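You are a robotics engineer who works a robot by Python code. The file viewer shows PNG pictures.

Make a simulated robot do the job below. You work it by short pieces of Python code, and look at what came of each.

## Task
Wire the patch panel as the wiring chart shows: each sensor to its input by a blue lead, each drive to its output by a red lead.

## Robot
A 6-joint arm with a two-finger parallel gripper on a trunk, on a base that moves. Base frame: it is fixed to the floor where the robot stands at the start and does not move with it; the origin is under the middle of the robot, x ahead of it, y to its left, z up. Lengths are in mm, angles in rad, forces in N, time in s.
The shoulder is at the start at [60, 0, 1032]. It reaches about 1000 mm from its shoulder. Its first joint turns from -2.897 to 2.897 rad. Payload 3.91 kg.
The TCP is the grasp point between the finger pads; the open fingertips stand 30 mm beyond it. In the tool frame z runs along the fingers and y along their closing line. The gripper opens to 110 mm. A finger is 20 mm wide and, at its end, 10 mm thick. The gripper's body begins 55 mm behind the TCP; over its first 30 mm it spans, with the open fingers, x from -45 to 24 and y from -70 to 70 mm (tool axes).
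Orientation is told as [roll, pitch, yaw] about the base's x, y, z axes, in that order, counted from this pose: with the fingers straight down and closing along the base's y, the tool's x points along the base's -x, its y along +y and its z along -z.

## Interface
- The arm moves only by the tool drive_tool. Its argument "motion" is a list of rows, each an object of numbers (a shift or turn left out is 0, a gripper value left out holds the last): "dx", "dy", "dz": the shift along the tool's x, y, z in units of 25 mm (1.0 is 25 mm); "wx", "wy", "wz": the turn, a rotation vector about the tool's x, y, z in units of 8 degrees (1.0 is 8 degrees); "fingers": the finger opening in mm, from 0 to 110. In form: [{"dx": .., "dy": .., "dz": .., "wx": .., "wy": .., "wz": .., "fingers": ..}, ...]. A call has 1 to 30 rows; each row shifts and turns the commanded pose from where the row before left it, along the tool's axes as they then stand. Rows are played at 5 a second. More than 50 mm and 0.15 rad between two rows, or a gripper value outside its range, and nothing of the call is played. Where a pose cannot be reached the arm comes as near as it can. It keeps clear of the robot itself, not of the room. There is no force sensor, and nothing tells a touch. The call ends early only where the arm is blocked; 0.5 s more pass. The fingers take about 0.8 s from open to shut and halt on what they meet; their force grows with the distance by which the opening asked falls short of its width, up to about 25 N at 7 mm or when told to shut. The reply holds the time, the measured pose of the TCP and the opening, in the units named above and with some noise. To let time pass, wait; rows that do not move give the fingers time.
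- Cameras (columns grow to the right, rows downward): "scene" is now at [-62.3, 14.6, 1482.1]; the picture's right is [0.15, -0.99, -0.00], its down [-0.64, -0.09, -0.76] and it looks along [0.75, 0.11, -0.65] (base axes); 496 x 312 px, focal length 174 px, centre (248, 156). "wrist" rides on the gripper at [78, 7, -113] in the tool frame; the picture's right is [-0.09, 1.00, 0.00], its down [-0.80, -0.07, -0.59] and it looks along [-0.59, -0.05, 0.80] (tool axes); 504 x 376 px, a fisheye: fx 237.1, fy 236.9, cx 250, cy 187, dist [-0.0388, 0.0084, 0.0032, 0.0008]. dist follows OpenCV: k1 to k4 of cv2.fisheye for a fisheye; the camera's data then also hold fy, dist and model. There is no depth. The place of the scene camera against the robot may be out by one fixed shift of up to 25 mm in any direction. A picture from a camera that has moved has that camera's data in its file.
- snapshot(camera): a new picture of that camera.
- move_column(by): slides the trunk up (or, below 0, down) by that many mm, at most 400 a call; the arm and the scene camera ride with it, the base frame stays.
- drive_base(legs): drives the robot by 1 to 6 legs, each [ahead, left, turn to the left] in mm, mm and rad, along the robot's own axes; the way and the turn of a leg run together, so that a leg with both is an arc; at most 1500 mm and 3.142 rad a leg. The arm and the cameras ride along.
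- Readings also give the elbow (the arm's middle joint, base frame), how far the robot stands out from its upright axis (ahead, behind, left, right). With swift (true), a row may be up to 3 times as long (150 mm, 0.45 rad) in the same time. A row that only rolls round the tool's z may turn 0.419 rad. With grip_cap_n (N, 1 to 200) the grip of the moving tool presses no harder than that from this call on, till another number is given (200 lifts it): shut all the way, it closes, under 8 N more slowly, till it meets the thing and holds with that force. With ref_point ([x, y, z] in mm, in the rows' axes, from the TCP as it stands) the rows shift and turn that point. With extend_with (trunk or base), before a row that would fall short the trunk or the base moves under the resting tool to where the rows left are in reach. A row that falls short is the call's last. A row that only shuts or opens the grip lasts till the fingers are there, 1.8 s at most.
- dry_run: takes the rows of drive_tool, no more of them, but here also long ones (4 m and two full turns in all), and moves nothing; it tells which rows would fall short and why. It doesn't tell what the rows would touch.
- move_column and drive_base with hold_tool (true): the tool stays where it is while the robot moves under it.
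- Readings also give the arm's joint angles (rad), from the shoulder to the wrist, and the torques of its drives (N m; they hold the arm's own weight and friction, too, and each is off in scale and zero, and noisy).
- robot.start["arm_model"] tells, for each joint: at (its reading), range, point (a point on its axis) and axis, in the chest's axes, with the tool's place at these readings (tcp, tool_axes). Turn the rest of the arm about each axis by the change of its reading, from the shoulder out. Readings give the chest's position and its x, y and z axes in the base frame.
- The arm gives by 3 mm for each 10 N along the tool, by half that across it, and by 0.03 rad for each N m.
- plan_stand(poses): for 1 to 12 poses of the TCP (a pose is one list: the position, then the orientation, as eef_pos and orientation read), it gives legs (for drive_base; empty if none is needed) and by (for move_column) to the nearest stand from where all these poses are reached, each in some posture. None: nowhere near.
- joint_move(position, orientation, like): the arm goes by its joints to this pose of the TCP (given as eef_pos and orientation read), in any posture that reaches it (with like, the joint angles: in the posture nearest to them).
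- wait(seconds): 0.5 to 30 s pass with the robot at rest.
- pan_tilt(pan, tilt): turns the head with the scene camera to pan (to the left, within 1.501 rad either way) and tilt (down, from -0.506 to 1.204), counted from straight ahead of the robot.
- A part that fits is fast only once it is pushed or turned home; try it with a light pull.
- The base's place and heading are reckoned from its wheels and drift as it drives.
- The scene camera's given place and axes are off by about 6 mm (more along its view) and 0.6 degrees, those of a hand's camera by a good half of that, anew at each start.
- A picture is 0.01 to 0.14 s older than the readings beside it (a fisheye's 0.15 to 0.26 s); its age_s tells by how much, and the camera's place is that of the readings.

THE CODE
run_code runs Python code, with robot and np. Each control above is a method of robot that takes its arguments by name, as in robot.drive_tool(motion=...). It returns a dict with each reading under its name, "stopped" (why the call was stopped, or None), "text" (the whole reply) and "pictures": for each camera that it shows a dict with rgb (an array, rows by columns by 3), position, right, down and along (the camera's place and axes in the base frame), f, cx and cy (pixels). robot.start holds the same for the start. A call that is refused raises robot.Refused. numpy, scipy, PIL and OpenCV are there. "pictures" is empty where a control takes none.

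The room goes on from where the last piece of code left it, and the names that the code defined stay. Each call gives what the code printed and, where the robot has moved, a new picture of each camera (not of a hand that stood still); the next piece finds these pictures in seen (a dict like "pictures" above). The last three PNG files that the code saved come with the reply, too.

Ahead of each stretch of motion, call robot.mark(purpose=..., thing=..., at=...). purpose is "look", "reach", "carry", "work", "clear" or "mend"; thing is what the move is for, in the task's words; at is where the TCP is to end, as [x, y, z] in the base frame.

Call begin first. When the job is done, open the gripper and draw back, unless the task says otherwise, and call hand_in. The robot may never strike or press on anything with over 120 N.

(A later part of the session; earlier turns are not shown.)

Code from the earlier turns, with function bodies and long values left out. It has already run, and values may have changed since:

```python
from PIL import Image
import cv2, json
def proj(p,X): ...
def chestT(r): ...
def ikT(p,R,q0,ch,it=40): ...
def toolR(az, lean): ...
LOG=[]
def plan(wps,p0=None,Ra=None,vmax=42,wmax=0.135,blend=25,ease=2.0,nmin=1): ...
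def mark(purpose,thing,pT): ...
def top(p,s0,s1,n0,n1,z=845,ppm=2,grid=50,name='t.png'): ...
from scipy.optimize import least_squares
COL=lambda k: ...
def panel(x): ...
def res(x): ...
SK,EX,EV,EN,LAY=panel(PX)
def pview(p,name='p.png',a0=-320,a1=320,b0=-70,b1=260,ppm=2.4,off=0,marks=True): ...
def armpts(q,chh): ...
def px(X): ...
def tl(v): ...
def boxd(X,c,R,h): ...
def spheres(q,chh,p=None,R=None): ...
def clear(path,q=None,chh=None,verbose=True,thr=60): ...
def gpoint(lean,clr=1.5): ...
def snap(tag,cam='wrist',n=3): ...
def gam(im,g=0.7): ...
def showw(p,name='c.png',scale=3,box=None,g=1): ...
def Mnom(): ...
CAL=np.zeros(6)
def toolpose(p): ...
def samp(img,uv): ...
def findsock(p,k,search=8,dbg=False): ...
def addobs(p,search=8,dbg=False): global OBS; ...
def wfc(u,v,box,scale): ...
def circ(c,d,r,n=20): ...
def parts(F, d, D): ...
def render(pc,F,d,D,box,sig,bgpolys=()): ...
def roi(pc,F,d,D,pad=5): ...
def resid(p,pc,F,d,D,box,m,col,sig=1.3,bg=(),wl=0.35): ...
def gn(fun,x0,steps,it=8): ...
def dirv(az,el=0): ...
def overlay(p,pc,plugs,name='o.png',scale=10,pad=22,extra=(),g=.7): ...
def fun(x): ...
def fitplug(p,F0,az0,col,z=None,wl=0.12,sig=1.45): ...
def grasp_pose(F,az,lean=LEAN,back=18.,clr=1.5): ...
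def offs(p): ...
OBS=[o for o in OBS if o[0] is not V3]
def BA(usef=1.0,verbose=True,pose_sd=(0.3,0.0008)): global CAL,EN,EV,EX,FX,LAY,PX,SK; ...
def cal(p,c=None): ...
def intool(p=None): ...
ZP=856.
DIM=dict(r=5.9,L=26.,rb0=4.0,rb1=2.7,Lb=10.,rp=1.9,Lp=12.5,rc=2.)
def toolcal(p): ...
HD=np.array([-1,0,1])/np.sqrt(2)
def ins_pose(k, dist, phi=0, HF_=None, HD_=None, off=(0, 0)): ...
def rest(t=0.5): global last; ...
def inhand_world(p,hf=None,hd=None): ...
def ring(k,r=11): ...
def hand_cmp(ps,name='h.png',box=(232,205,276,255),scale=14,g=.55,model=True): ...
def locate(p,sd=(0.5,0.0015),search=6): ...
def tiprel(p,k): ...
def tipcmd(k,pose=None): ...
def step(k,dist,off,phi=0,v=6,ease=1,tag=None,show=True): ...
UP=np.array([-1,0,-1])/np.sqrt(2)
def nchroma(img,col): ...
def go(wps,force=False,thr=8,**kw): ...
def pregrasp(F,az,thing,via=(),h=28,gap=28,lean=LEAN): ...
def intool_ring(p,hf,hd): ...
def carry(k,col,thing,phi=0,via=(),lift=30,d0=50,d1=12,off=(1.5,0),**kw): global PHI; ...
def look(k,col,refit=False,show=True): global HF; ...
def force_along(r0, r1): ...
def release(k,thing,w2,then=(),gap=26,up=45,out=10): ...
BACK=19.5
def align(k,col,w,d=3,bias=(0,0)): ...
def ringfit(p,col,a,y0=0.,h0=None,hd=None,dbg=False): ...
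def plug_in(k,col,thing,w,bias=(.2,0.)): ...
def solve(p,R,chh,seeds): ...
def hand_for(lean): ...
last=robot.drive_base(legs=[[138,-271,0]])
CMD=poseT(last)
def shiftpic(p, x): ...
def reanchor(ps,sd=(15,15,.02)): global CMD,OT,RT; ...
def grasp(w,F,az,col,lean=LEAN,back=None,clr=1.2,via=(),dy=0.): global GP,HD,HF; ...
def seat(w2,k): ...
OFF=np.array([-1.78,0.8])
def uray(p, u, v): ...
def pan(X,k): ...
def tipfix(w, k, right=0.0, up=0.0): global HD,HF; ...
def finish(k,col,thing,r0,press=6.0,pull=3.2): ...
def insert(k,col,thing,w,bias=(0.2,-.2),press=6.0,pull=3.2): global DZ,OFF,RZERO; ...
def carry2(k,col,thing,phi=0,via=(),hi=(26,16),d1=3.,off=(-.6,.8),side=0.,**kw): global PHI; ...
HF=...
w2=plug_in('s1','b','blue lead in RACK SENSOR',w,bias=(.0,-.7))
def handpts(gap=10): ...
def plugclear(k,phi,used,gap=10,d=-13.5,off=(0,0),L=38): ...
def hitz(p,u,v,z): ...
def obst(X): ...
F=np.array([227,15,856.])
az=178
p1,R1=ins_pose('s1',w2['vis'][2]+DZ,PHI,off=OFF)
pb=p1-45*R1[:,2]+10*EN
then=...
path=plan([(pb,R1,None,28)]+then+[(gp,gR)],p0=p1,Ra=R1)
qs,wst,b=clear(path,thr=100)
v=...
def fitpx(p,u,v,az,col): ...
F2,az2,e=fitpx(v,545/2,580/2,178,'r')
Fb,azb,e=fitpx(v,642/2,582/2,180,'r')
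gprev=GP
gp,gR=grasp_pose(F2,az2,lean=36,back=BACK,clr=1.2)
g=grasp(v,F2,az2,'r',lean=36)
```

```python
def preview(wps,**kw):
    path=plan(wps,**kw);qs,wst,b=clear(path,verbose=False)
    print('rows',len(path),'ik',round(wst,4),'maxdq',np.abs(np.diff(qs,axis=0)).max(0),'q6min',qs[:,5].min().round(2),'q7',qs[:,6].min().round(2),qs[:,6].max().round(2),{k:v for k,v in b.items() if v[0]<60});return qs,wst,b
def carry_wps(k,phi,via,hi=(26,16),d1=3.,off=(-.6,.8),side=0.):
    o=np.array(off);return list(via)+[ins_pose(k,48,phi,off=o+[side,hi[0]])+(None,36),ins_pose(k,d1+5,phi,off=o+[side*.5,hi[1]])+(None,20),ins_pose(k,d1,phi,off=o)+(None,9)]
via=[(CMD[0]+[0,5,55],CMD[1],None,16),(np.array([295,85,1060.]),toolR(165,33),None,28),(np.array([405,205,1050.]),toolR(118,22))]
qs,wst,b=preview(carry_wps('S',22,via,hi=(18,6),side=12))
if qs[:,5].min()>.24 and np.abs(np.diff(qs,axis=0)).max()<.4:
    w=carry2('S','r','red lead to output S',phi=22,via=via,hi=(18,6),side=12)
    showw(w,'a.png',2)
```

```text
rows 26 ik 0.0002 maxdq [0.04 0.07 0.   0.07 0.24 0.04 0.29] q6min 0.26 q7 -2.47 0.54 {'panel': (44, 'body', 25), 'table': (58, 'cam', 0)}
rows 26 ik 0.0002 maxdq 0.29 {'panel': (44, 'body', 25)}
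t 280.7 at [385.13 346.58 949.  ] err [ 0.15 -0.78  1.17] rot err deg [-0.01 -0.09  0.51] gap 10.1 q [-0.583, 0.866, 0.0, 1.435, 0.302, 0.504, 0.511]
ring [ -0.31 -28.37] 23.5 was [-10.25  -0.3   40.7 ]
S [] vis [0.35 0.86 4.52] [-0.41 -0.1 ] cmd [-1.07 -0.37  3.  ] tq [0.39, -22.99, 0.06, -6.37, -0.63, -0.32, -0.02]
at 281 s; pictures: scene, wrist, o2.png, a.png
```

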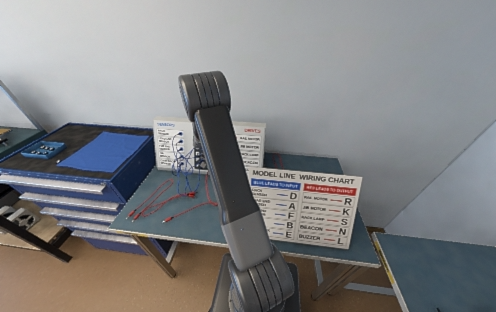

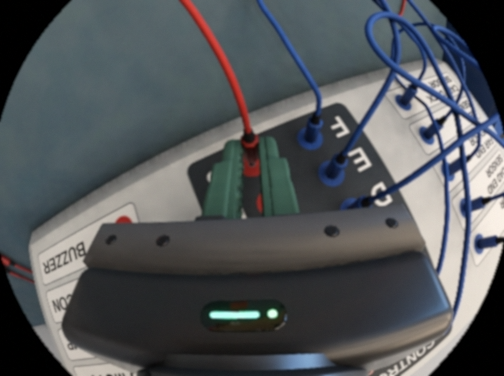

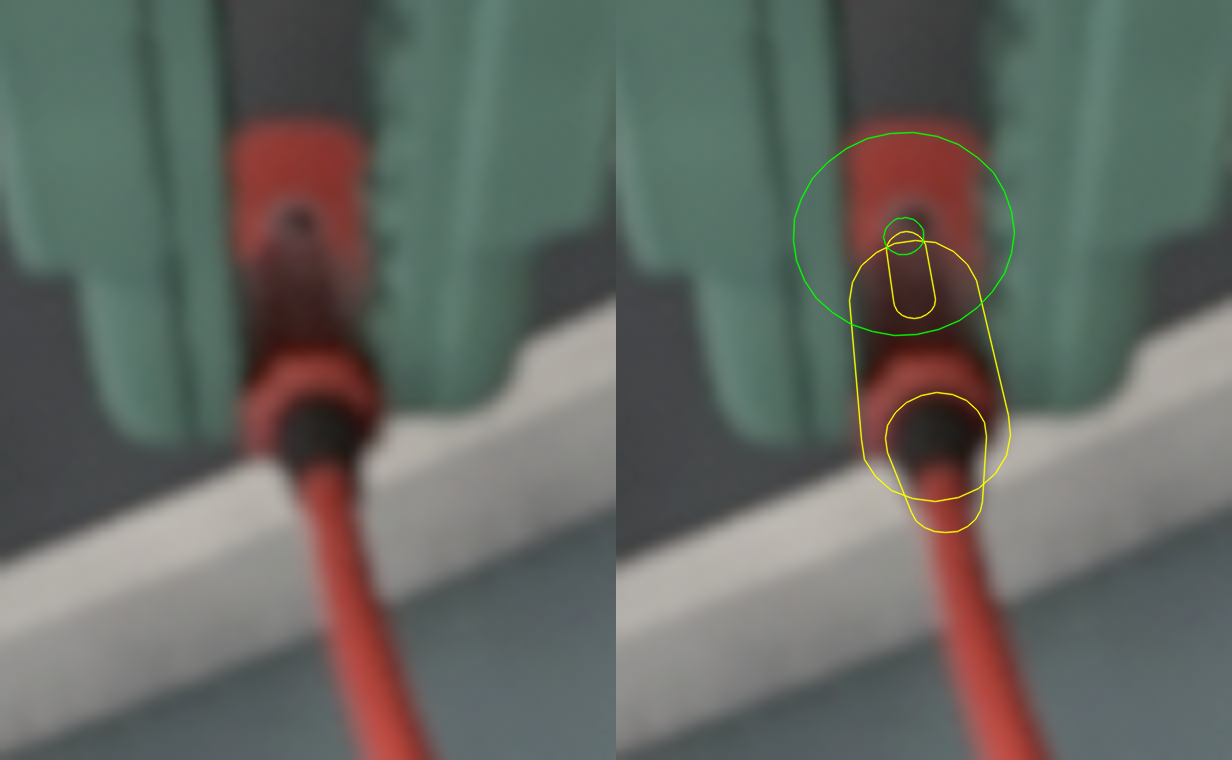

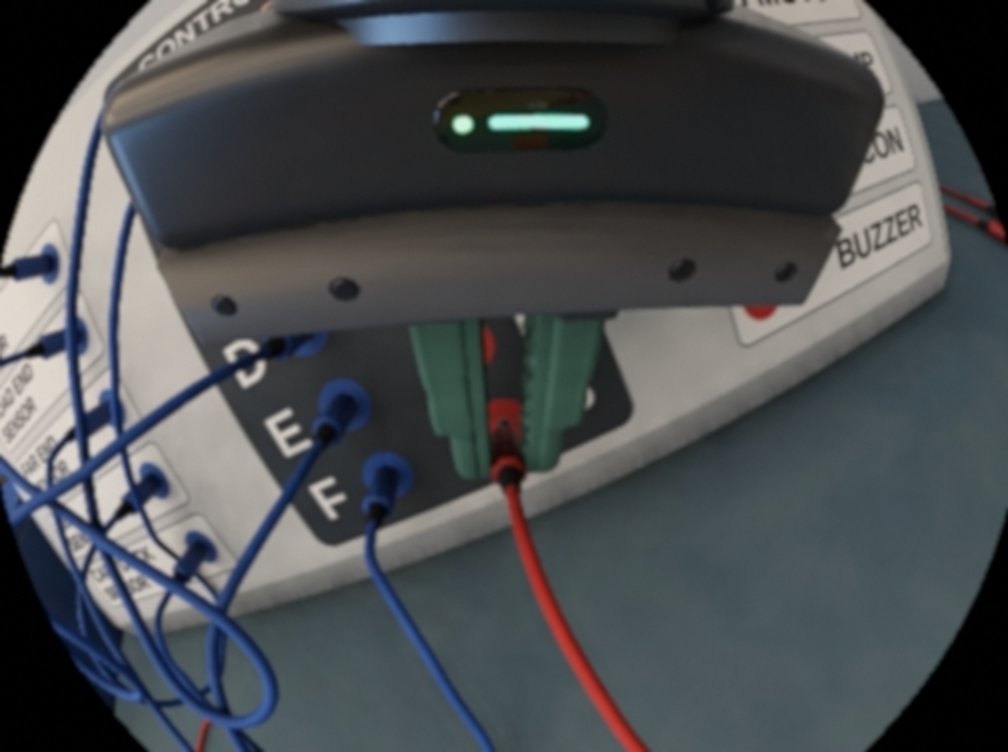

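```python
from scipy import ndimage as ndi
# hand mask in the raw wrist picture (upright coordinates, then flipped)
def handmask(gap):
    m=np.zeros((376,504),np.uint8)
    cv2.fillPoly(m,[np.array([(132,0),(130,8),(52,44),(48,70),(74,134),(99,175),(404,156),(424,114),(446,50),(436,32),(372,8),(370,0)],np.int32)],1)
    e=(gap-10)*1.25
    cv2.fillPoly(m,[np.array([(200-e,160),(212-e,222),(225-e,243),(283+e,240),(298+e,214),(310+e,152)],np.int32)],1)
    yy,xx=np.mgrid[:376,:504];m=m[::-1,::-1].copy();m[np.hypot(xx-250,yy-187)>247]=1
    return cv2.dilate(m,np.ones((5,5),np.uint8))
GX=np.arange(-335,282,.5);GY=np.arange(-35,240,.5)
GRID=SK['S']+GX[None,:,None]*EX+GY[:,None,None]*EV
def prect(p):
    pc=cal(p);uv=proj(pc,GRID).astype(np.float32);im=p['frgb'].astype(np.float32)
    I=cv2.remap(im,uv[...,0],uv[...,1],cv2.INTER_CUBIC,borderValue=0)
    M=cv2.remap(handmask(p['gap']).astype(np.float32),uv[...,0],uv[...,1],cv2.INTER_LINEAR,borderMode=cv2.BORDER_CONSTANT,borderValue=1)<.01
    v_=pc['position']-GRID;d=np.linalg.norm(v_,axis=-1);res=d*d/np.maximum(v_@EN,1)/237
    return I,M&((v_@pc['along'])<0),res
refs=[p for p in LOG if p['cam']=='wrist' and 'dpose' in p and sum(o[0] is p for o in OBS)>=6]
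print(len(refs))
Is=[];Ws=[]
for p in refs:
    I,M,res=prect(p);R_,G_,B_=I[...,0],I[...,1],I[...,2]
    g_=G_.copy();ok=M&(res<2.0)
    if ok.sum()<3000: continue
    g_/=np.percentile(g_[ok],90);g_[~ok]=np.nan;Is.append(g_);Ws.append(np.where(ok,res,9))
Is=np.array(Is);Ws=np.array(Ws);lim=np.sort(Ws,0)[min(8,len(Ws)-1)];Is[Ws>lim[None]]=np.nan
import warnings
with warnings.catch_warnings():
    warnings.simplefilter('ignore');MOS=np.nan_to_num(np.nanmedian(Is,0)).astype(np.float32)
Image.fromarray((np.clip(MOS[::-1],0,1.1)*230).astype(np.uint8)).save('a.png')
```

```text
49
Traceback (most recent call last):
  File "code121", line 22, in <module>
    I,M,res=prect(p);R_,G_,B_=I[...,0],I[...,1],I[...,2]
            ~~~~~^^^
  File "code121", line 15, in prect
    M=cv2.remap(handmask(p['gap']).astype(np.float32),uv[...,0],uv[...,1],cv2.INTER_LINEAR,borderMode=cv2.BORDER_CONSTANT,borderValue=1)<.01
                         ~^^^^^^^
KeyError: 'gap'
at 281 s; pictures: none, as the robot has not moved
```

```python
refs=[p for p in refs if 'gap' in p and 'frgb' in p]
Is=[];Ws=[]
for p in refs:
    I,M,res=prect(p)
    g_=I[...,1].copy();ok=M&(res<2.0)
    if ok.sum()<3000: continue
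    g_/=np.percentile(g_[ok],90);g_[~ok]=np.nan;Is.append(g_);Ws.append(np.where(ok,res,9))
Is=np.array(Is);Ws=np.array(Ws);lim=np.sort(Ws,0)[min(8,len(Ws)-1)];Is[Ws>lim[None]]=np.nan
import warnings
with warnings.catch_warnings():
    warnings.simplefilter('ignore');MOS=np.nan_to_num(np.nanmedian(Is,0)).astype(np.float32)
print(len(Is));del Is,Ws
Image.fromarray((np.clip(MOS[::-1],0,1.1)*230).astype(np.uint8)).save('a.png')
```

```text
46
at 281 s; pictures: a.png
```

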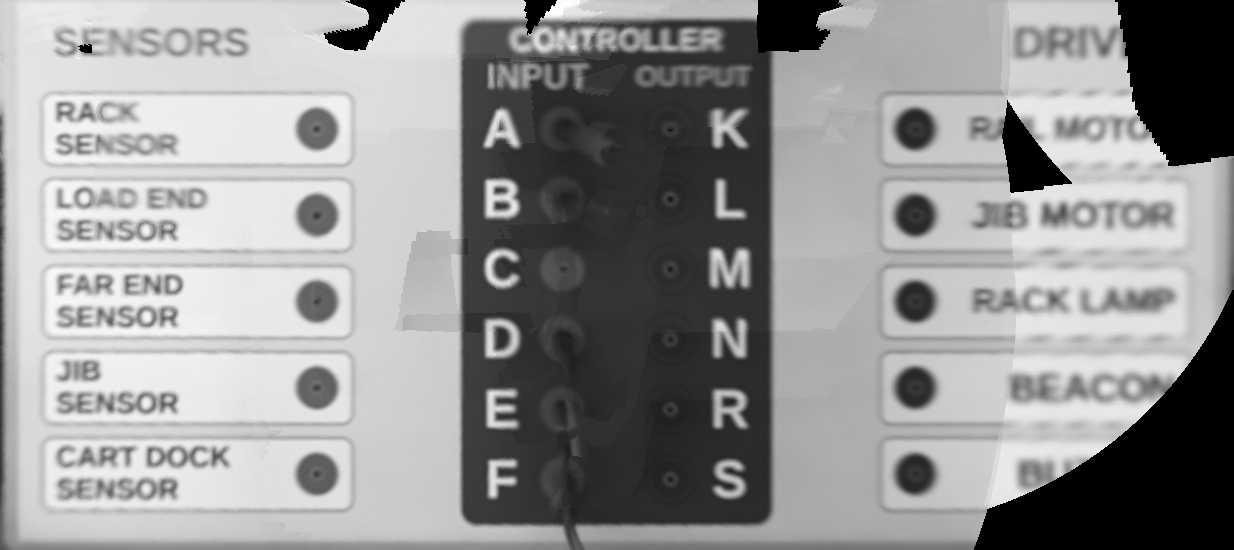

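```python
LM=[]
rows_=[175.1,140.1,105.1,70.1,35,0]
for y in rows_: LM+=[((-84.5,y),(12,13)),((29.5,y),(12,13))]
LM+=[((-100,-18),(9,9)),((47,-18),(9,9)),((-65,201),(26,8)),((12,201),(30,8)),((-26,220),(40,8))]
dr=[175.3,132.1,89,45.8,2.7]
for y in dr: LM+=[((-275,y),(34,15))]
TPL=[]
def cut(I,c,h):
    i=int(round((c[0]-GX[0])*2));j=int(round((c[1]-GY[0])*2));a,b=int(h[0]*2),int(h[1]*2);return I[j-b:j+b+1,i-a:i+a+1],(GX[i],GY[j])
for c,h in LM:
    t,c2=cut(MOS,c,h);TPL.append((c2,h,t.astype(np.float32)))
allp=[p for p in LOG if p['cam']=='wrist' and 'dpose' in p and 'gap' in p and sum(o[0] is p and o[1][0]=='d' for o in OBS)>=2]
RS=[prect(p) for p in allp]
ext=[((x,y),(19,10)) for y in dr for x in (182,230)]+[((108,y+sg*15),(8,6)) for y in dr for sg in(-1,1)][:0]
for c,h in ext:
    cand=[]
    for p,(I,M,res) in zip(allp,RS):
        m,_=cut(M,c,h)
        if m.all(): cand.append((cut(res,c,h)[0].mean(),cut(I[...,1],c,h)))
    cand.sort(key=lambda x:x[0]);ts=[(x[1][0]-x[1][0].mean())/x[1][0].std() for x in cand[:5]]
    if ts: TPL.append((cand[0][1][1],h,np.median(ts,0).astype(np.float32)));print(c,[round(x[0],1) for x in cand[:5]])
del RS
def marks(p,sr=5):
    pc=cal(p);hm=handmask(p['gap']).astype(np.float32);out=[]
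    for c,h,t in TPL:
        gx=c[0]+np.arange(-h[0]-sr,h[0]+sr+.1,.5);gy=c[1]+np.arange(-h[1]-sr,h[1]+sr+.1,.5)
        X0=SK['S']+c[0]*EX+c[1]*EV;v_=pc['position']-X0;d=np.linalg.norm(v_)
        if v_@EN/d<.3 or v_@pc['along']>0: continue
        X=SK['S']+gx[None,:,None]*EX+gy[:,None,None]*EV;uv=proj(pc,X).astype(np.float32)
        M=cv2.remap(hm,uv[...,0],uv[...,1],cv2.INTER_LINEAR,borderMode=cv2.BORDER_CONSTANT,borderValue=1)
        if M[2*sr:-2*sr,2*sr:-2*sr].mean()>.03: continue
        I=cv2.remap(p['frgb'][...,1].astype(np.float32),uv[...,0],uv[...,1],cv2.INTER_CUBIC)
        S_=cv2.matchTemplate(I,t,cv2.TM_CCOEFF_NORMED);j,i=np.unravel_index(S_.argmax(),S_.shape)
        if S_[j,i]<.86 or i in(0,S_.shape[1]-1) or j in(0,S_.shape[0]-1): continue
        sub=lambda a,b,c_:0.5*(a-c_)/(a-2*b+c_)
        o=np.array([i+sub(*S_[j,i-1:i+2]),j+sub(*S_[j-1:j+2,i])])/2-sr
        out.append((X0,proj(pc,X0+o[0]*EX+o[1]*EV),c,o,S_[j,i]))
    return out
def locate(p,sd=(0.9,0.002),search=6,dbg=False):
    p.pop('dpose',None);o=addobs(p,search)
    X=[SK[x[1]] for x in OBS if x[0] is p];uv=[x[2] for x in OBS if x[0] is p];sg=[.15]*len(X)
    mk=marks(p);X+=[m[0] for m in mk];uv+=[m[1] for m in mk];sg+=[.2 if m[2][0]<100 else .4 for m in mk]
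    if dbg: print([(m[2],m[3].round(1).tolist(),round(float(m[4]),2)) for m in mk])
    if not X: return o
    X,uv,sg=np.array(X),np.array(uv),np.array(sg)
    f=least_squares(lambda e:np.r_[((proj(cal(p,CAL+e),X)-uv)/sg[:,None]).ravel(),e[:3]/sd[0],e[3:]/sd[1]],np.zeros(6),x_scale=[1,1,1,.003,.003,.003],loss='soft_l1',f_scale=2)
    p['dpose']=f.x;o=dict(o);o['+%d marks rms %.1f'%(len(mk),np.sqrt(np.mean(f.fun**2)))]=0;return o
print(locate(w,dbg=True),w['dpose'])
v_,ang=tiprel(w,'S');w['vis']=v_;w['err']=v_-tipcmd('S');print(v_,ang)
overlay(w,cal(w),[inhand_world(w)],'o2.png',8,28,extra=[ring('S'),ring('S',2)])
```

```text
(182, 175.3) [np.float64(2.0), np.float64(2.2), np.float64(2.2), np.float64(2.2), np.float64(2.2)]
(230, 175.3) [np.float64(2.6), np.float64(2.8), np.float64(2.8), np.float64(2.8), np.float64(2.8)]
(182, 132.1) [np.float64(2.1), np.float64(2.1), np.float64(2.2), np.float64(2.2), np.float64(2.2)]
(230, 132.1) [np.float64(1.7), np.float64(2.0), np.float64(2.7), np.float64(2.7), np.float64(2.7)]
(182, 89) [np.float64(1.5), np.float64(1.7), np.float64(2.1), np.float64(2.1), np.float64(2.1)]
(230, 89) [np.float64(1.8), np.float64(2.2), np.float64(2.6), np.float64(2.7), np.float64(2.7)]
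(182, 45.8) [np.float64(1.3), np.float64(1.8), np.float64(2.1), np.float64(2.1), np.float64(2.2)]
(230, 45.8) [np.float64(1.9), np.float64(2.5), np.float64(2.7), np.float64(2.7), np.float64(2.8)]
(182, 2.7) [np.float64(1.3), np.float64(2.0), np.float64(2.2), np.float64(2.2), np.float64(2.2)]
(230, 2.7) [np.float64(1.8), np.float64(2.1), np.float64(2.8), np.float64(2.8), np.float64(2.8)]
[((np.float64(-84.5), np.float64(35.0)), [1.1, 0.6], 0.99), ((np.float64(-84.5), np.float64(0.0)), [1.1, 0.5], 0.99), ((np.float64(-100.0), np.float64(-18.0)), [1.3, 0.4], 1.0), ((np.float64(230.0), np.float64(2.5)), [1.5, 1.2], 0.95)]
{'+4 marks rms 0.5': 0} [ 0.62 -0.9   0.35  0.    0.    0.  ]
[-0.83  0.22  4.46] [-0.45 -0.12]
at 281 s; pictures: o2.png
```

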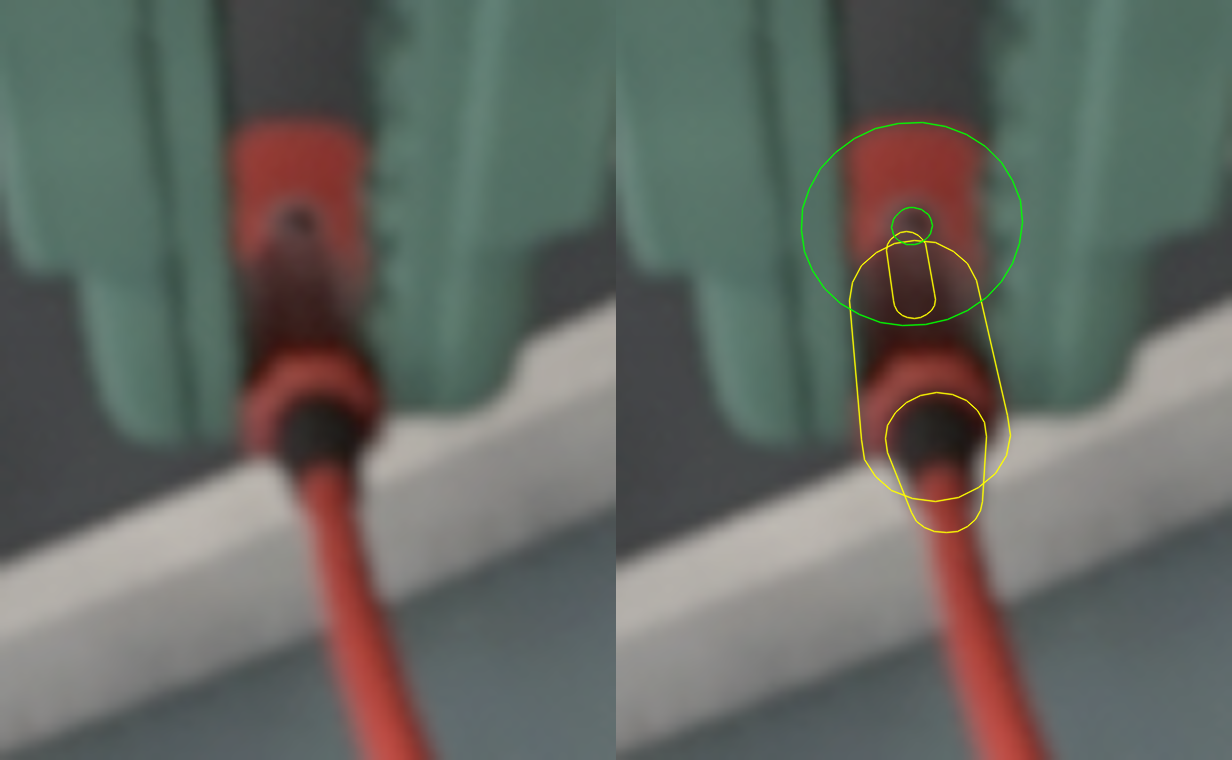

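```python
def updir(): return np.array([np.sin(np.radians(PHI)),np.cos(np.radians(PHI))])
def seat(w2,k):
    it=intool();v=HF-DIM['L']*HD-it['position'];up=np.cross([0,1.,0],HD);up=up if up@UP>0 else -up
    return w2['vis'][2]-(w2['vis'][:2]@updir()+0.3)/abs((v@up)/(v@HD))
w2=plug_in('S','r','red lead in output S',w,bias=-0.7*updir()+[.1,0])
```

```text
t 282.6 at [385.85 356.29 943.3 ] err [ 0.25 -2.01  1.51] rot err deg [-0.25 -0.1   0.62] gap 10.1 q [-0.571, 0.89, 0.0, 1.403, 0.305, 0.518, 0.497]
 half way: force 4.0 meas [-0.41 -0.97 -6.8 ]
t 283.7 at [385.35 363.48 938.2 ] err [-0.2  -5.25  1.26] rot err deg [-0.61 -0.13  0.26] gap 10.1 q [-0.564, 0.909, 0.0, 1.374, 0.305, 0.536, 0.499]
 pressed: force 12.0 meas [ -0.66  -2.82 -15.36]
t 284.1 at [385.39 363.61 938.3 ] err [-0.15 -7.83  2.62] rot err deg [-0.86 -0.19  0.35] gap 10.1 q [-0.562, 0.913, 0.0, 1.367, 0.307, 0.545, 0.496]
 pressed more: force 17.5 meas [ -0.63  -2.88 -15.31]
t 285.1 at [385.24 363.07 938.1 ] err [-0.34  1.15 -2.  ] rot err deg [-0.05 -0.26 -0.03] gap 10.1 q [-0.569, 0.902, 0.0, 1.389, 0.297, 0.515, 0.511]
t 285.7 at [385.76 362.56 940.8 ] err [ 0.17  2.53 -0.18] rot err deg [ 0.34 -0.34 -0.03] gap 10.1 q [-0.574, 0.897, 0.0, 1.398, 0.284, 0.503, 0.524]
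S ['+6 marks rms 0.4'] vis [ -0.64  -1.02 -13.78] [0.19 0.33] cmd [ -0.4   -1.24 -11.37] tq [-0.92, -26.88, 0.05, -5.24, -0.21, 0.69, 0.01]
 pulled: force -5.9 depth -13.8 seat -12.2
at 286 s; pictures: scene, wrist, o2.png
```

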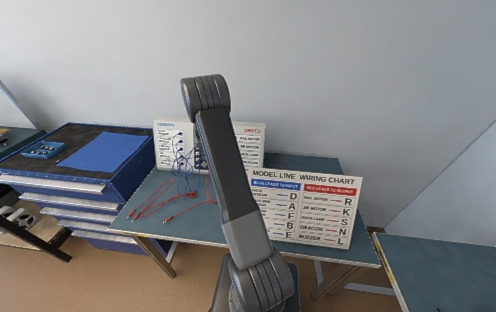

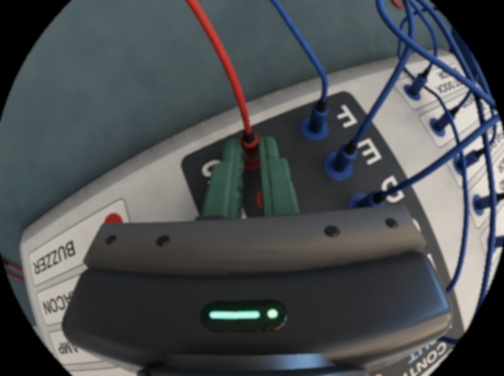

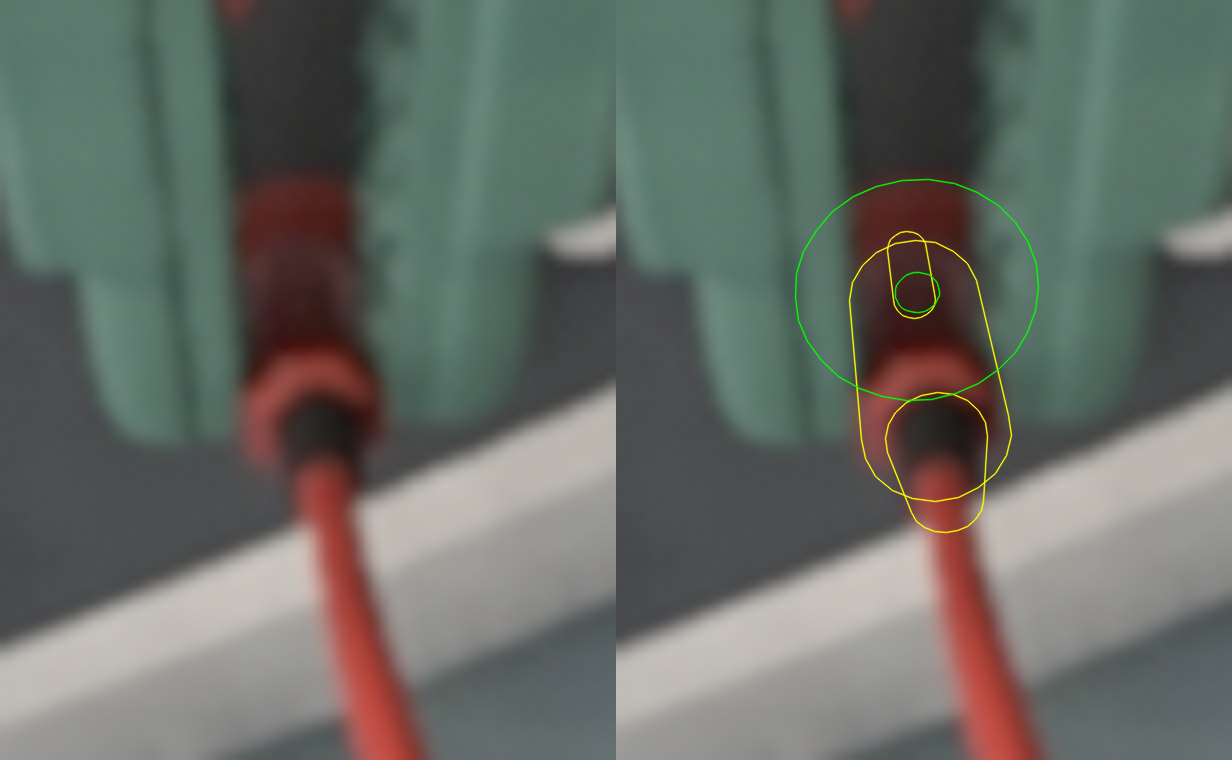

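```python
sc=snap('sc','scene',8)
# the head camera's offset, from sockets and plugs I know
print(proj(sc,SK['s1']),proj(sc,SK['d5']),proj(sc,np.array([41,352,850.])))
im=gam(np.clip(sc['frgb'],0,255),.8)[110:260,100:300]
Image.fromarray(cv2.resize(im,None,fx=6,fy=6,interpolation=cv2.INTER_CUBIC)).save('b.png')
top(sc,0,560,-30,380,z=853,ppm=2);
```

```text
[181.42 130.47] [235.48 166.  ] [157.31 169.31]
at 286 s; pictures: b.png, t.png
```

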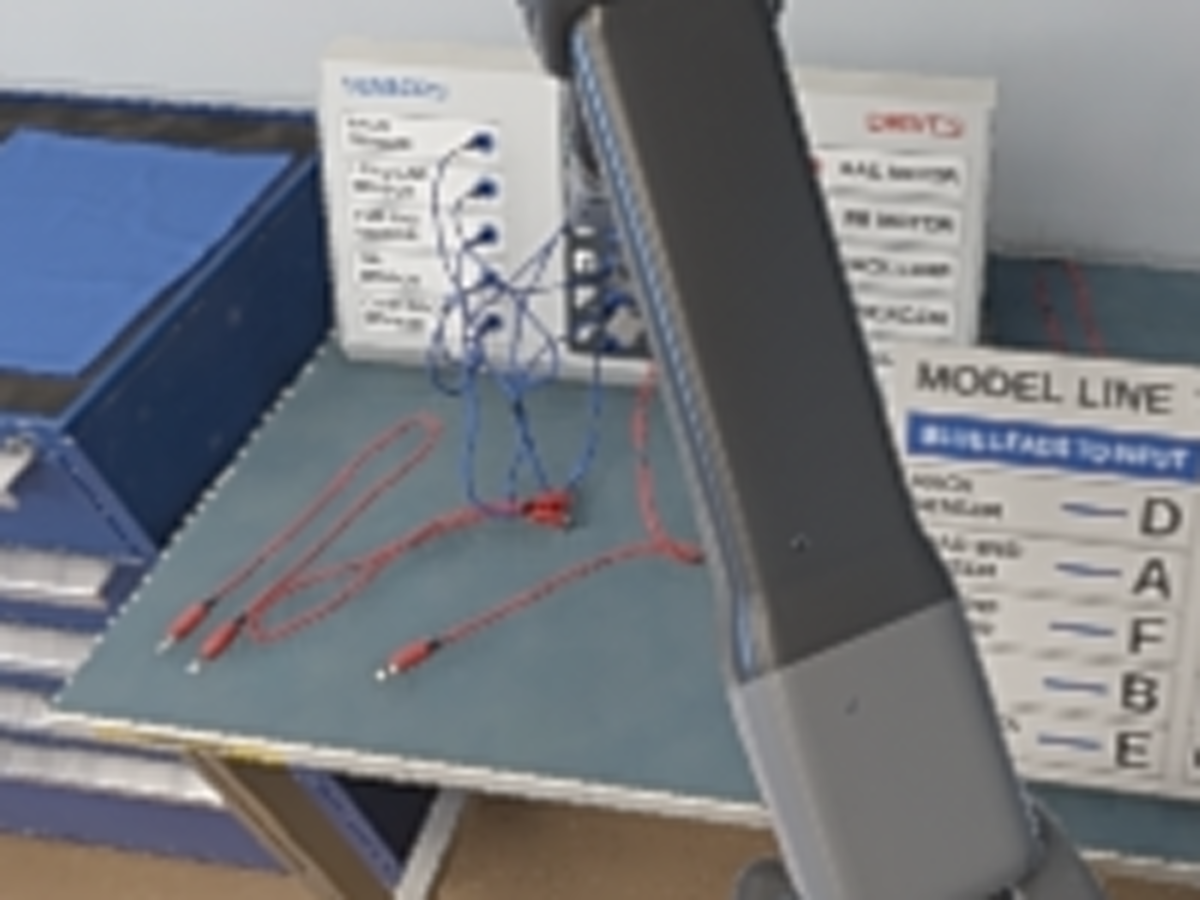

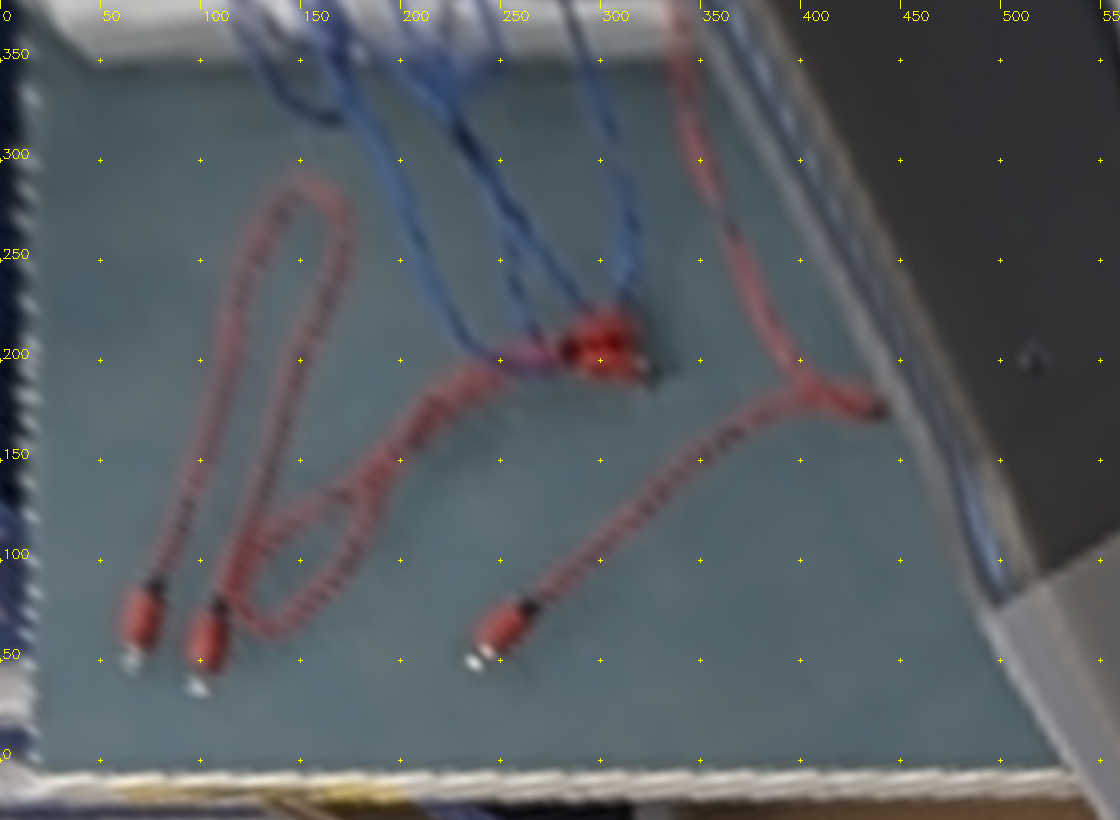

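```python
chh=chestT(last)
def reachinfo(F,az,lean,q0):
    gp,gR=grasp_pose(np.r_[F[:2],ZP],az,lean=lean,back=BACK,clr=1.2);q,e=ikT(gp,gR,q0,chh,150);X,rad,nm=spheres(q,chh,gp,gR)
    print(F,az,lean,q,round(e,4),{kk:(round((d-rad).min()),nm[(d-rad).argmin()]) for kk,d in obst(X).items() if (d-rad).min()<60 and kk!='table'})
for lean in (36,32):
    reachinfo(np.array([249,66]),222,lean,[-.9,.9,0,1.8,1.6,.7,-2.6])
    reachinfo(np.array([106,58]),255,lean,[-1.1,.9,0,1.6,1.2,.9,-2.6])
    reachinfo(np.array([72,68]),255,lean,[-1.1,.9,0,1.6,1.2,.9,-2.6])
    reachinfo(np.array([798,368]),275,lean,[.2,.9,0,1.4,.2,1.4,-2.9])
    reachinfo(np.array([798,368]),275,lean,[.2,.9,0,1.4,-.2,1.4,2.9])
    reachinfo(np.array([1085,442]),15,lean,[.4,1.1,0,1.0,-.6,1.0,1.2])
    reachinfo(np.array([1095,408]),15,lean,[.4,1.1,0,1.0,-.6,1.0,1.2])
```

```text
[249  66] 222 36 [-0.85  0.97  0.    1.54  0.94  0.81 -2.2 ] 0.0 {}
[106  58] 255 36 [-1.06  1.21  0.    0.92  0.63  1.27 -2.12] 0.0 {}
[72 68] 255 36 [-1.07  1.27  0.    0.77  0.62  1.33 -2.05] 0.0 {'cab': (56, 'body')}
[798 368] 275 36 [ 0.05  1.32  0.    0.79 -0.09  1.66 -3.  ] 0.2755 {'chart': (49, 'elbow'), 'panel': (8, 'wrist'), 'wall': (45, 'wrist')}
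[798 368] 275 36 [ 0.05  1.32  0.    0.79 -0.09  1.66  3.  ] 0.0038 {'chart': (49, 'elbow'), 'panel': (9, 'wrist'), 'wall': (45, 'wrist')}
[1085  442] 15 36 [ 0.37  1.21  0.    1.21 -1.05  0.57  1.79] 0.0 {'chart': (6, 'elbow'), 'strut': (48, 'elbow')}
[1095  408] 15 36 [ 0.42  1.17  0.    1.32 -1.17  0.51  1.89] 0.0001 {'chart': (10, 'forearm'), 'strut': (34, 'forearm')}
[249  66] 222 32 [-0.89  0.95  0.    1.55  0.87  0.76 -2.12] 0.0001 {}
[106  58] 255 32 [-1.08  1.19  0.    0.95  0.58  1.22 -2.08] 0.0 {}
[72 68] 255 32 [-1.09  1.25  0.    0.8   0.57  1.28 -2.02] 0.0002 {'cab': (55, 'body')}
[798 368] 275 32 [ 0.06  1.28  0.    0.85 -0.08  1.56 -3.  ] 0.2754 {'chart': (47, 'elbow'), 'panel': (10, 'wrist'), 'wall': (53, 'cam')}
[798 368] 275 32 [ 0.06  1.28  0.    0.85 -0.08  1.56  3.  ] 0.0038 {'chart': (47, 'elbow'), 'panel': (10, 'wrist'), 'wall': (53, 'cam')}
[1085  442] 15 32 [ 0.37  1.21  0.    1.16 -0.85  0.59  1.6 ] 0.0 {'chart': (11, 'elbow'), 'strut': (51, 'elbow')}
[1095  408] 15 32 [ 0.41  1.17  0.    1.27 -0.95  0.52  1.68] 0.0 {'chart': (14, 'elbow'), 'strut': (44, 'forearm')}
at 286 s; pictures: none, as the robot has not moved
```

```python
def goto_plug(k,thing,w2,F,az,via,lean=36,h=50,gap=26,rgap=26,q6=.24,**kw):
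    gp,gR=grasp_pose(np.r_[F[:2],ZP],az,lean=lean,back=BACK,clr=1.2)
    then=[(x[0],x[1],gap)+tuple(x[2:]) for x in via]+[(gp+[0,0,h+55],gR,gap,36),(gp+[0,0,h],gR,gap,22)]
    p1,R1=ins_pose(k,w2['vis'][2]+DZ,PHI,off=OFF);pb=p1-kw.get('up',45)*R1[:,2]+kw.get('out',10)*EN
    qs,wst,b=preview([(pb,R1,None,28)]+then+[(gp,gR,None,12)],p0=p1,Ra=R1)
    if wst>2e-3 or qs[:,5].min()<q6 or np.abs(np.diff(qs,axis=0)).max()>.42 or any(x[0]<12 for x in b.values()): raise RuntimeError('rethink')
    return release(k,thing,w2,then=then,gap=rgap,**kw)
F=np.array([249,66,856.]);az=222
v=goto_plug('S','red lead in output S',w2,F,az,[(np.array([405,240,1060.]),toolR(120,22)),(np.array([320,130,1065.]),toolR(190,30))])
showw(v,'a.png',2);top(cal(v),170,330,0,160,z=856,ppm=5,grid=20);
```

```text
rows 30 ik 0.0 maxdq [0.04 0.06 0.   0.06 0.12 0.05 0.22] q6min 0.46 q7 -2.2 0.51 {'panel': (31, 'body', 0), 'table': (53, 'cam', 29)}
rows 27 ik 0.0002 {'panel': (25, 'body', 0)}
t 291.9 at [273.34  86.46 932.1 ] err [ 1.6  -0.02  0.75] rot err deg [-0.11 -0.43  0.12] gap 25.8 q [-0.859, 0.853, 0.0, 1.566, 0.869, 0.867, -2.093]
at 292 s; pictures: scene, wrist, a.png, t.png
```

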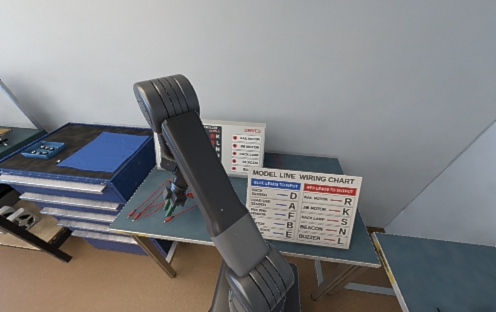

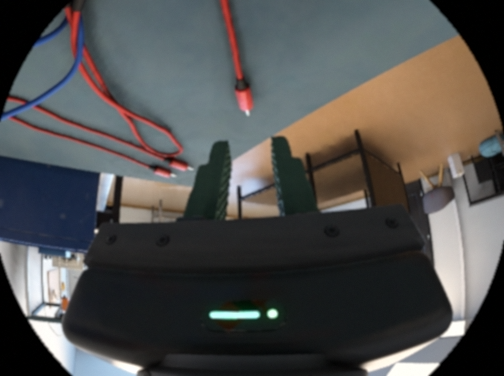

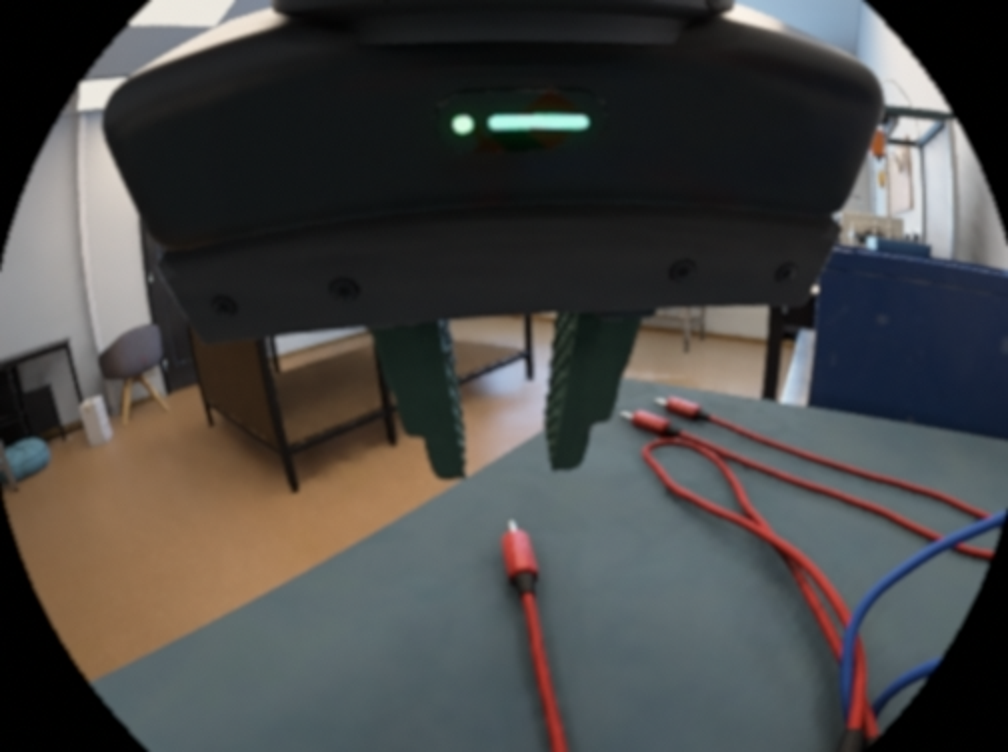

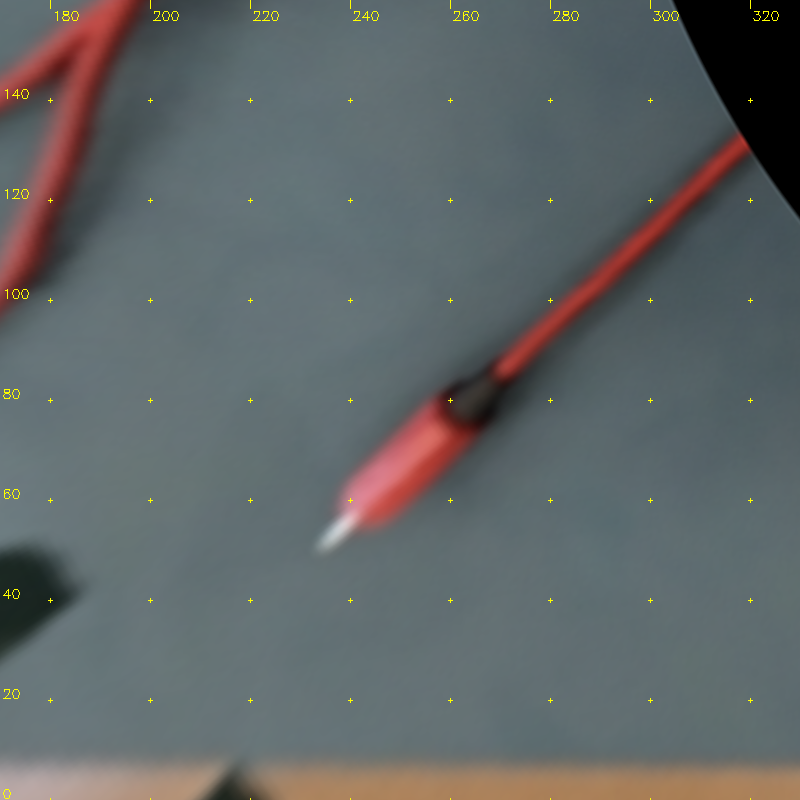

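```python
F2,az2,e=fitpx(v,519/2,553/2,222,'r');print(F2,az2,e)
def pick(v,F,az,col,thing,lean=36,adj=(0,0,0),fwd=.8,**kw):
    global HF
    gprev=GP
    gp,gR=grasp_pose(F,az,lean=lean,back=BACK,clr=1.2);mark('reach',thing,gp)
    v=dict(v,cmd=(v['cmd'][0]+np.array(adj),v['cmd'][1]))
    g=grasp(v,F,az,col,lean=lean,**kw);hand_cmp([gprev,g],scale=9);HF=HF+fwd*HD
    return 9.3<last['finger_gap']<11.3
if e<10 and pick(v,F2,az2,'r','red lead from output S (free plug)',adj=(.3,0,0)):
    via=[(CMD[0]+[3,3,55],CMD[1],None,20),(np.array([340,120,1050.]),toolR(185,30)),(np.array([470,220,1075.]),toolR(110,20))]
    qs,wst,b=preview(carry_wps('d3',5,via,hi=(20,10)))
    if qs[:,5].min()>.24 and np.abs(np.diff(qs,axis=0)).max()<.4:
        w=carry2('d3','r','red lead from output S to RACK LAMP',phi=5,via=via,hi=(20,10))
        showw(w,'a.png',2)
```

```text
[245.24  60.65 856.  ] 224.6028657278754 6.689881842440024
t 294.7 at [267.39  82.76 879.3 ] err [ 2.61 -1.16 -0.35] rot err deg [-0.05 -0.15 -0.02] gap 9.9 q [-0.866, 0.977, 0.0, 1.525, 0.918, 0.831, -2.206]
gap 9.9 tool-target [ 0.51  0.02 -2.06] a 31.7 from table [-11.41  -0.37  37.04] ring [ -0.51 -25.17] 11.5 HF [-10.85  -0.3   39.  ]
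rows 27 ik 0.0002 maxdq [0.06 0.08 0.   0.12 0.12 0.08 0.22] q6min 0.46 q7 -2.19 0.49 {'chart': (57, 'body', 18), 'panel': (44, 'body', 26), 'table': (57, 'cam', 0)}
rows 27 ik 0.0002 maxdq 0.22 {'panel': (44, 'body', 26)}
t 300.9 at [ 499.27  384.82 1029.4 ] err [-0.23 -0.2   0.8 ] rot err deg [-0.08 -0.18  0.12] gap 10.0 q [-0.44, 0.745, 0.0, 1.393, -0.021, 0.798, 0.476]
ring [ -0.49 -26.87] 19.5 was [-11.5   -0.3   39.47]
d3 ['C', 'R', 'N', 'M', 'L', 'd5', 'd4', '+14 marks rms 0.4'] vis [-1.32 -0.45  3.77] [-0.07 -0.11] cmd [-0.73 -0.7   3.  ] tq [0.47, -22.02, 0.43, -7.67, -0.92, -0.19, -0.03]
at 301 s; pictures: scene, wrist, h.png, o2.png, a.png
```

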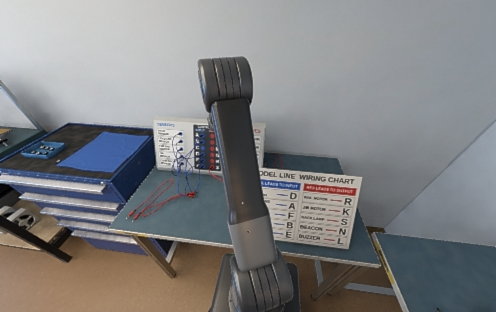

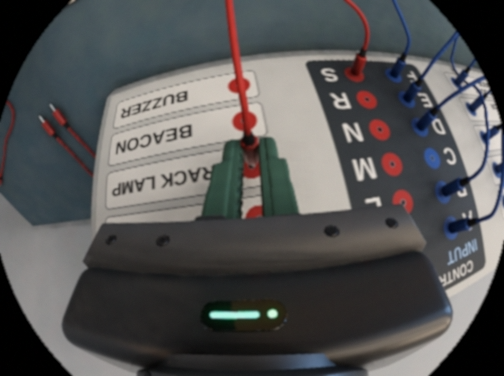

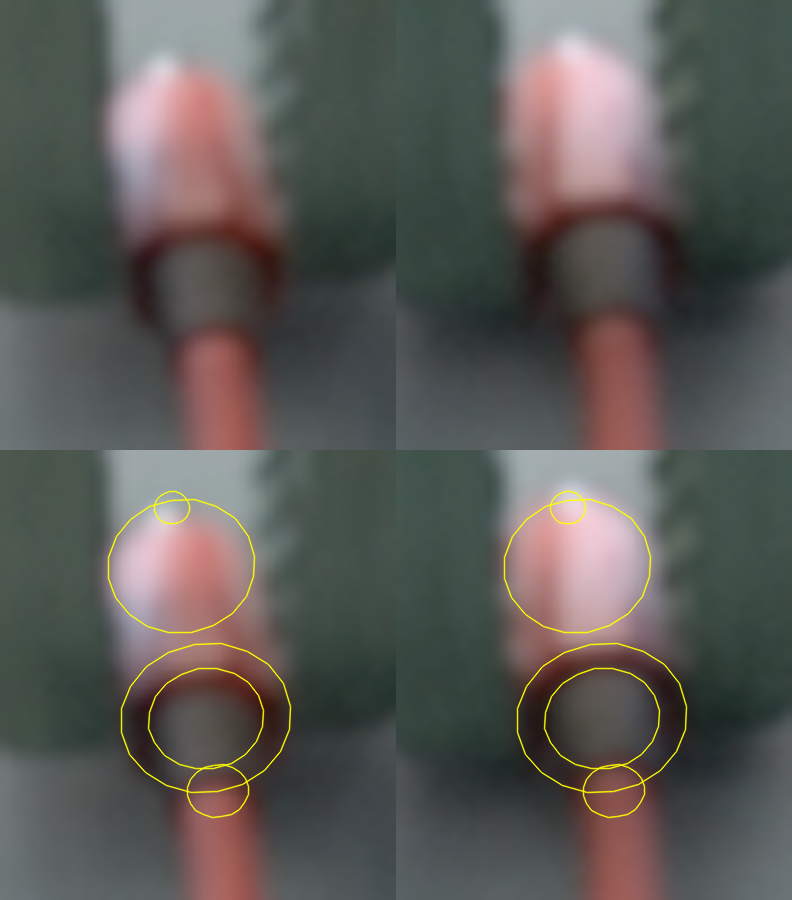

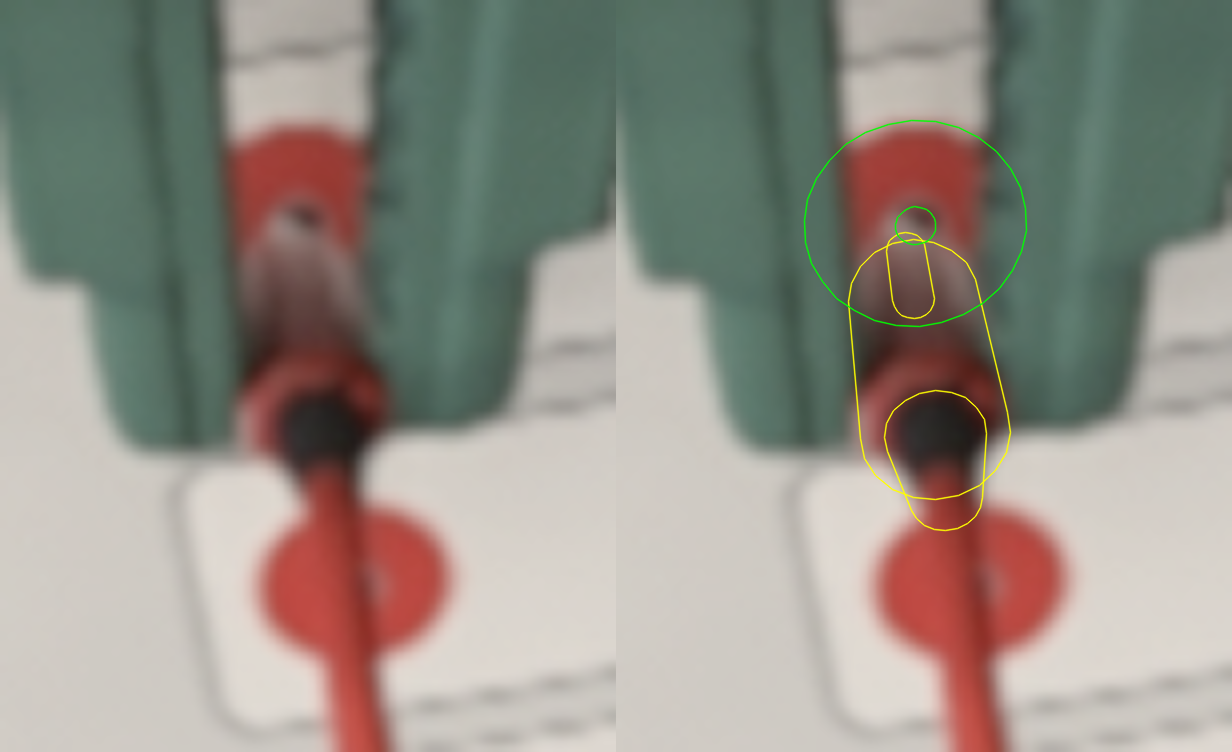

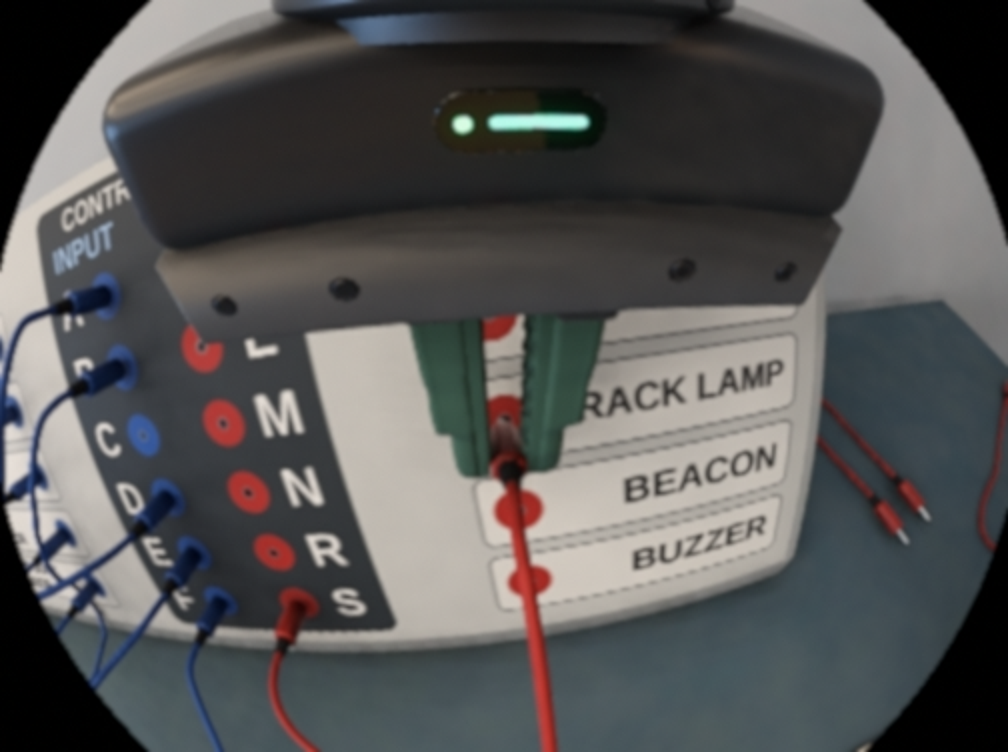

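```python
w2=plug_in('d3','r','red lead in RACK LAMP',w,bias=-1.0*updir()+[.1,0])
```

```text
t 302.7 at [ 502.44  393.04 1022.5 ] err [ 1.65 -2.43 -0.64] rot err deg [-0.31 -0.11  0.19] gap 10.0 q [-0.431, 0.77, 0.0, 1.365, -0.017, 0.803, 0.463]
 half way: force 4.2 meas [ 2.23 -3.1  -6.68]
t 303.8 at [ 502.24  399.7  1019.9 ] err [ 1.5  -6.2   1.61] rot err deg [-0.48  0.01  0.15] gap 10.0 q [-0.422, 0.791, 0.0, 1.337, -0.009, 0.815, 0.449]
 pressed: force 9.1 meas [  1.99  -2.78 -13.74]
t 304.2 at [ 501.54  402.98 1019.4 ] err [ 0.81 -5.64  2.37] rot err deg [-0.71 -0.09  0.19] gap 10.0 q [-0.421, 0.796, 0.0, 1.328, -0.007, 0.822, 0.447]
 pressed more: force 13.5 meas [  1.36  -2.03 -16.82]
t 305.0 at [ 501.52  402.4  1019.1 ] err [ 0.76  1.54 -1.53] rot err deg [ 0.04 -0.07  0.14] gap 9.9 q [-0.426, 0.785, 0.0, 1.349, -0.017, 0.798, 0.457]
d3 ['C', 'R', 'N', 'M', 'L', 'd5', 'd4', '+13 marks rms 0.6'] vis [  0.23  -2.96 -16.55] [-0.08  0.12] cmd [  0.6   -1.25 -14.71] tq [-0.16, -25.79, 0.34, -6.17, -0.78, 0.84, 0.02]
 pulled: force -5.6 depth -16.6 seat -11.8
at 306 s; pictures: scene, wrist, o2.png
```

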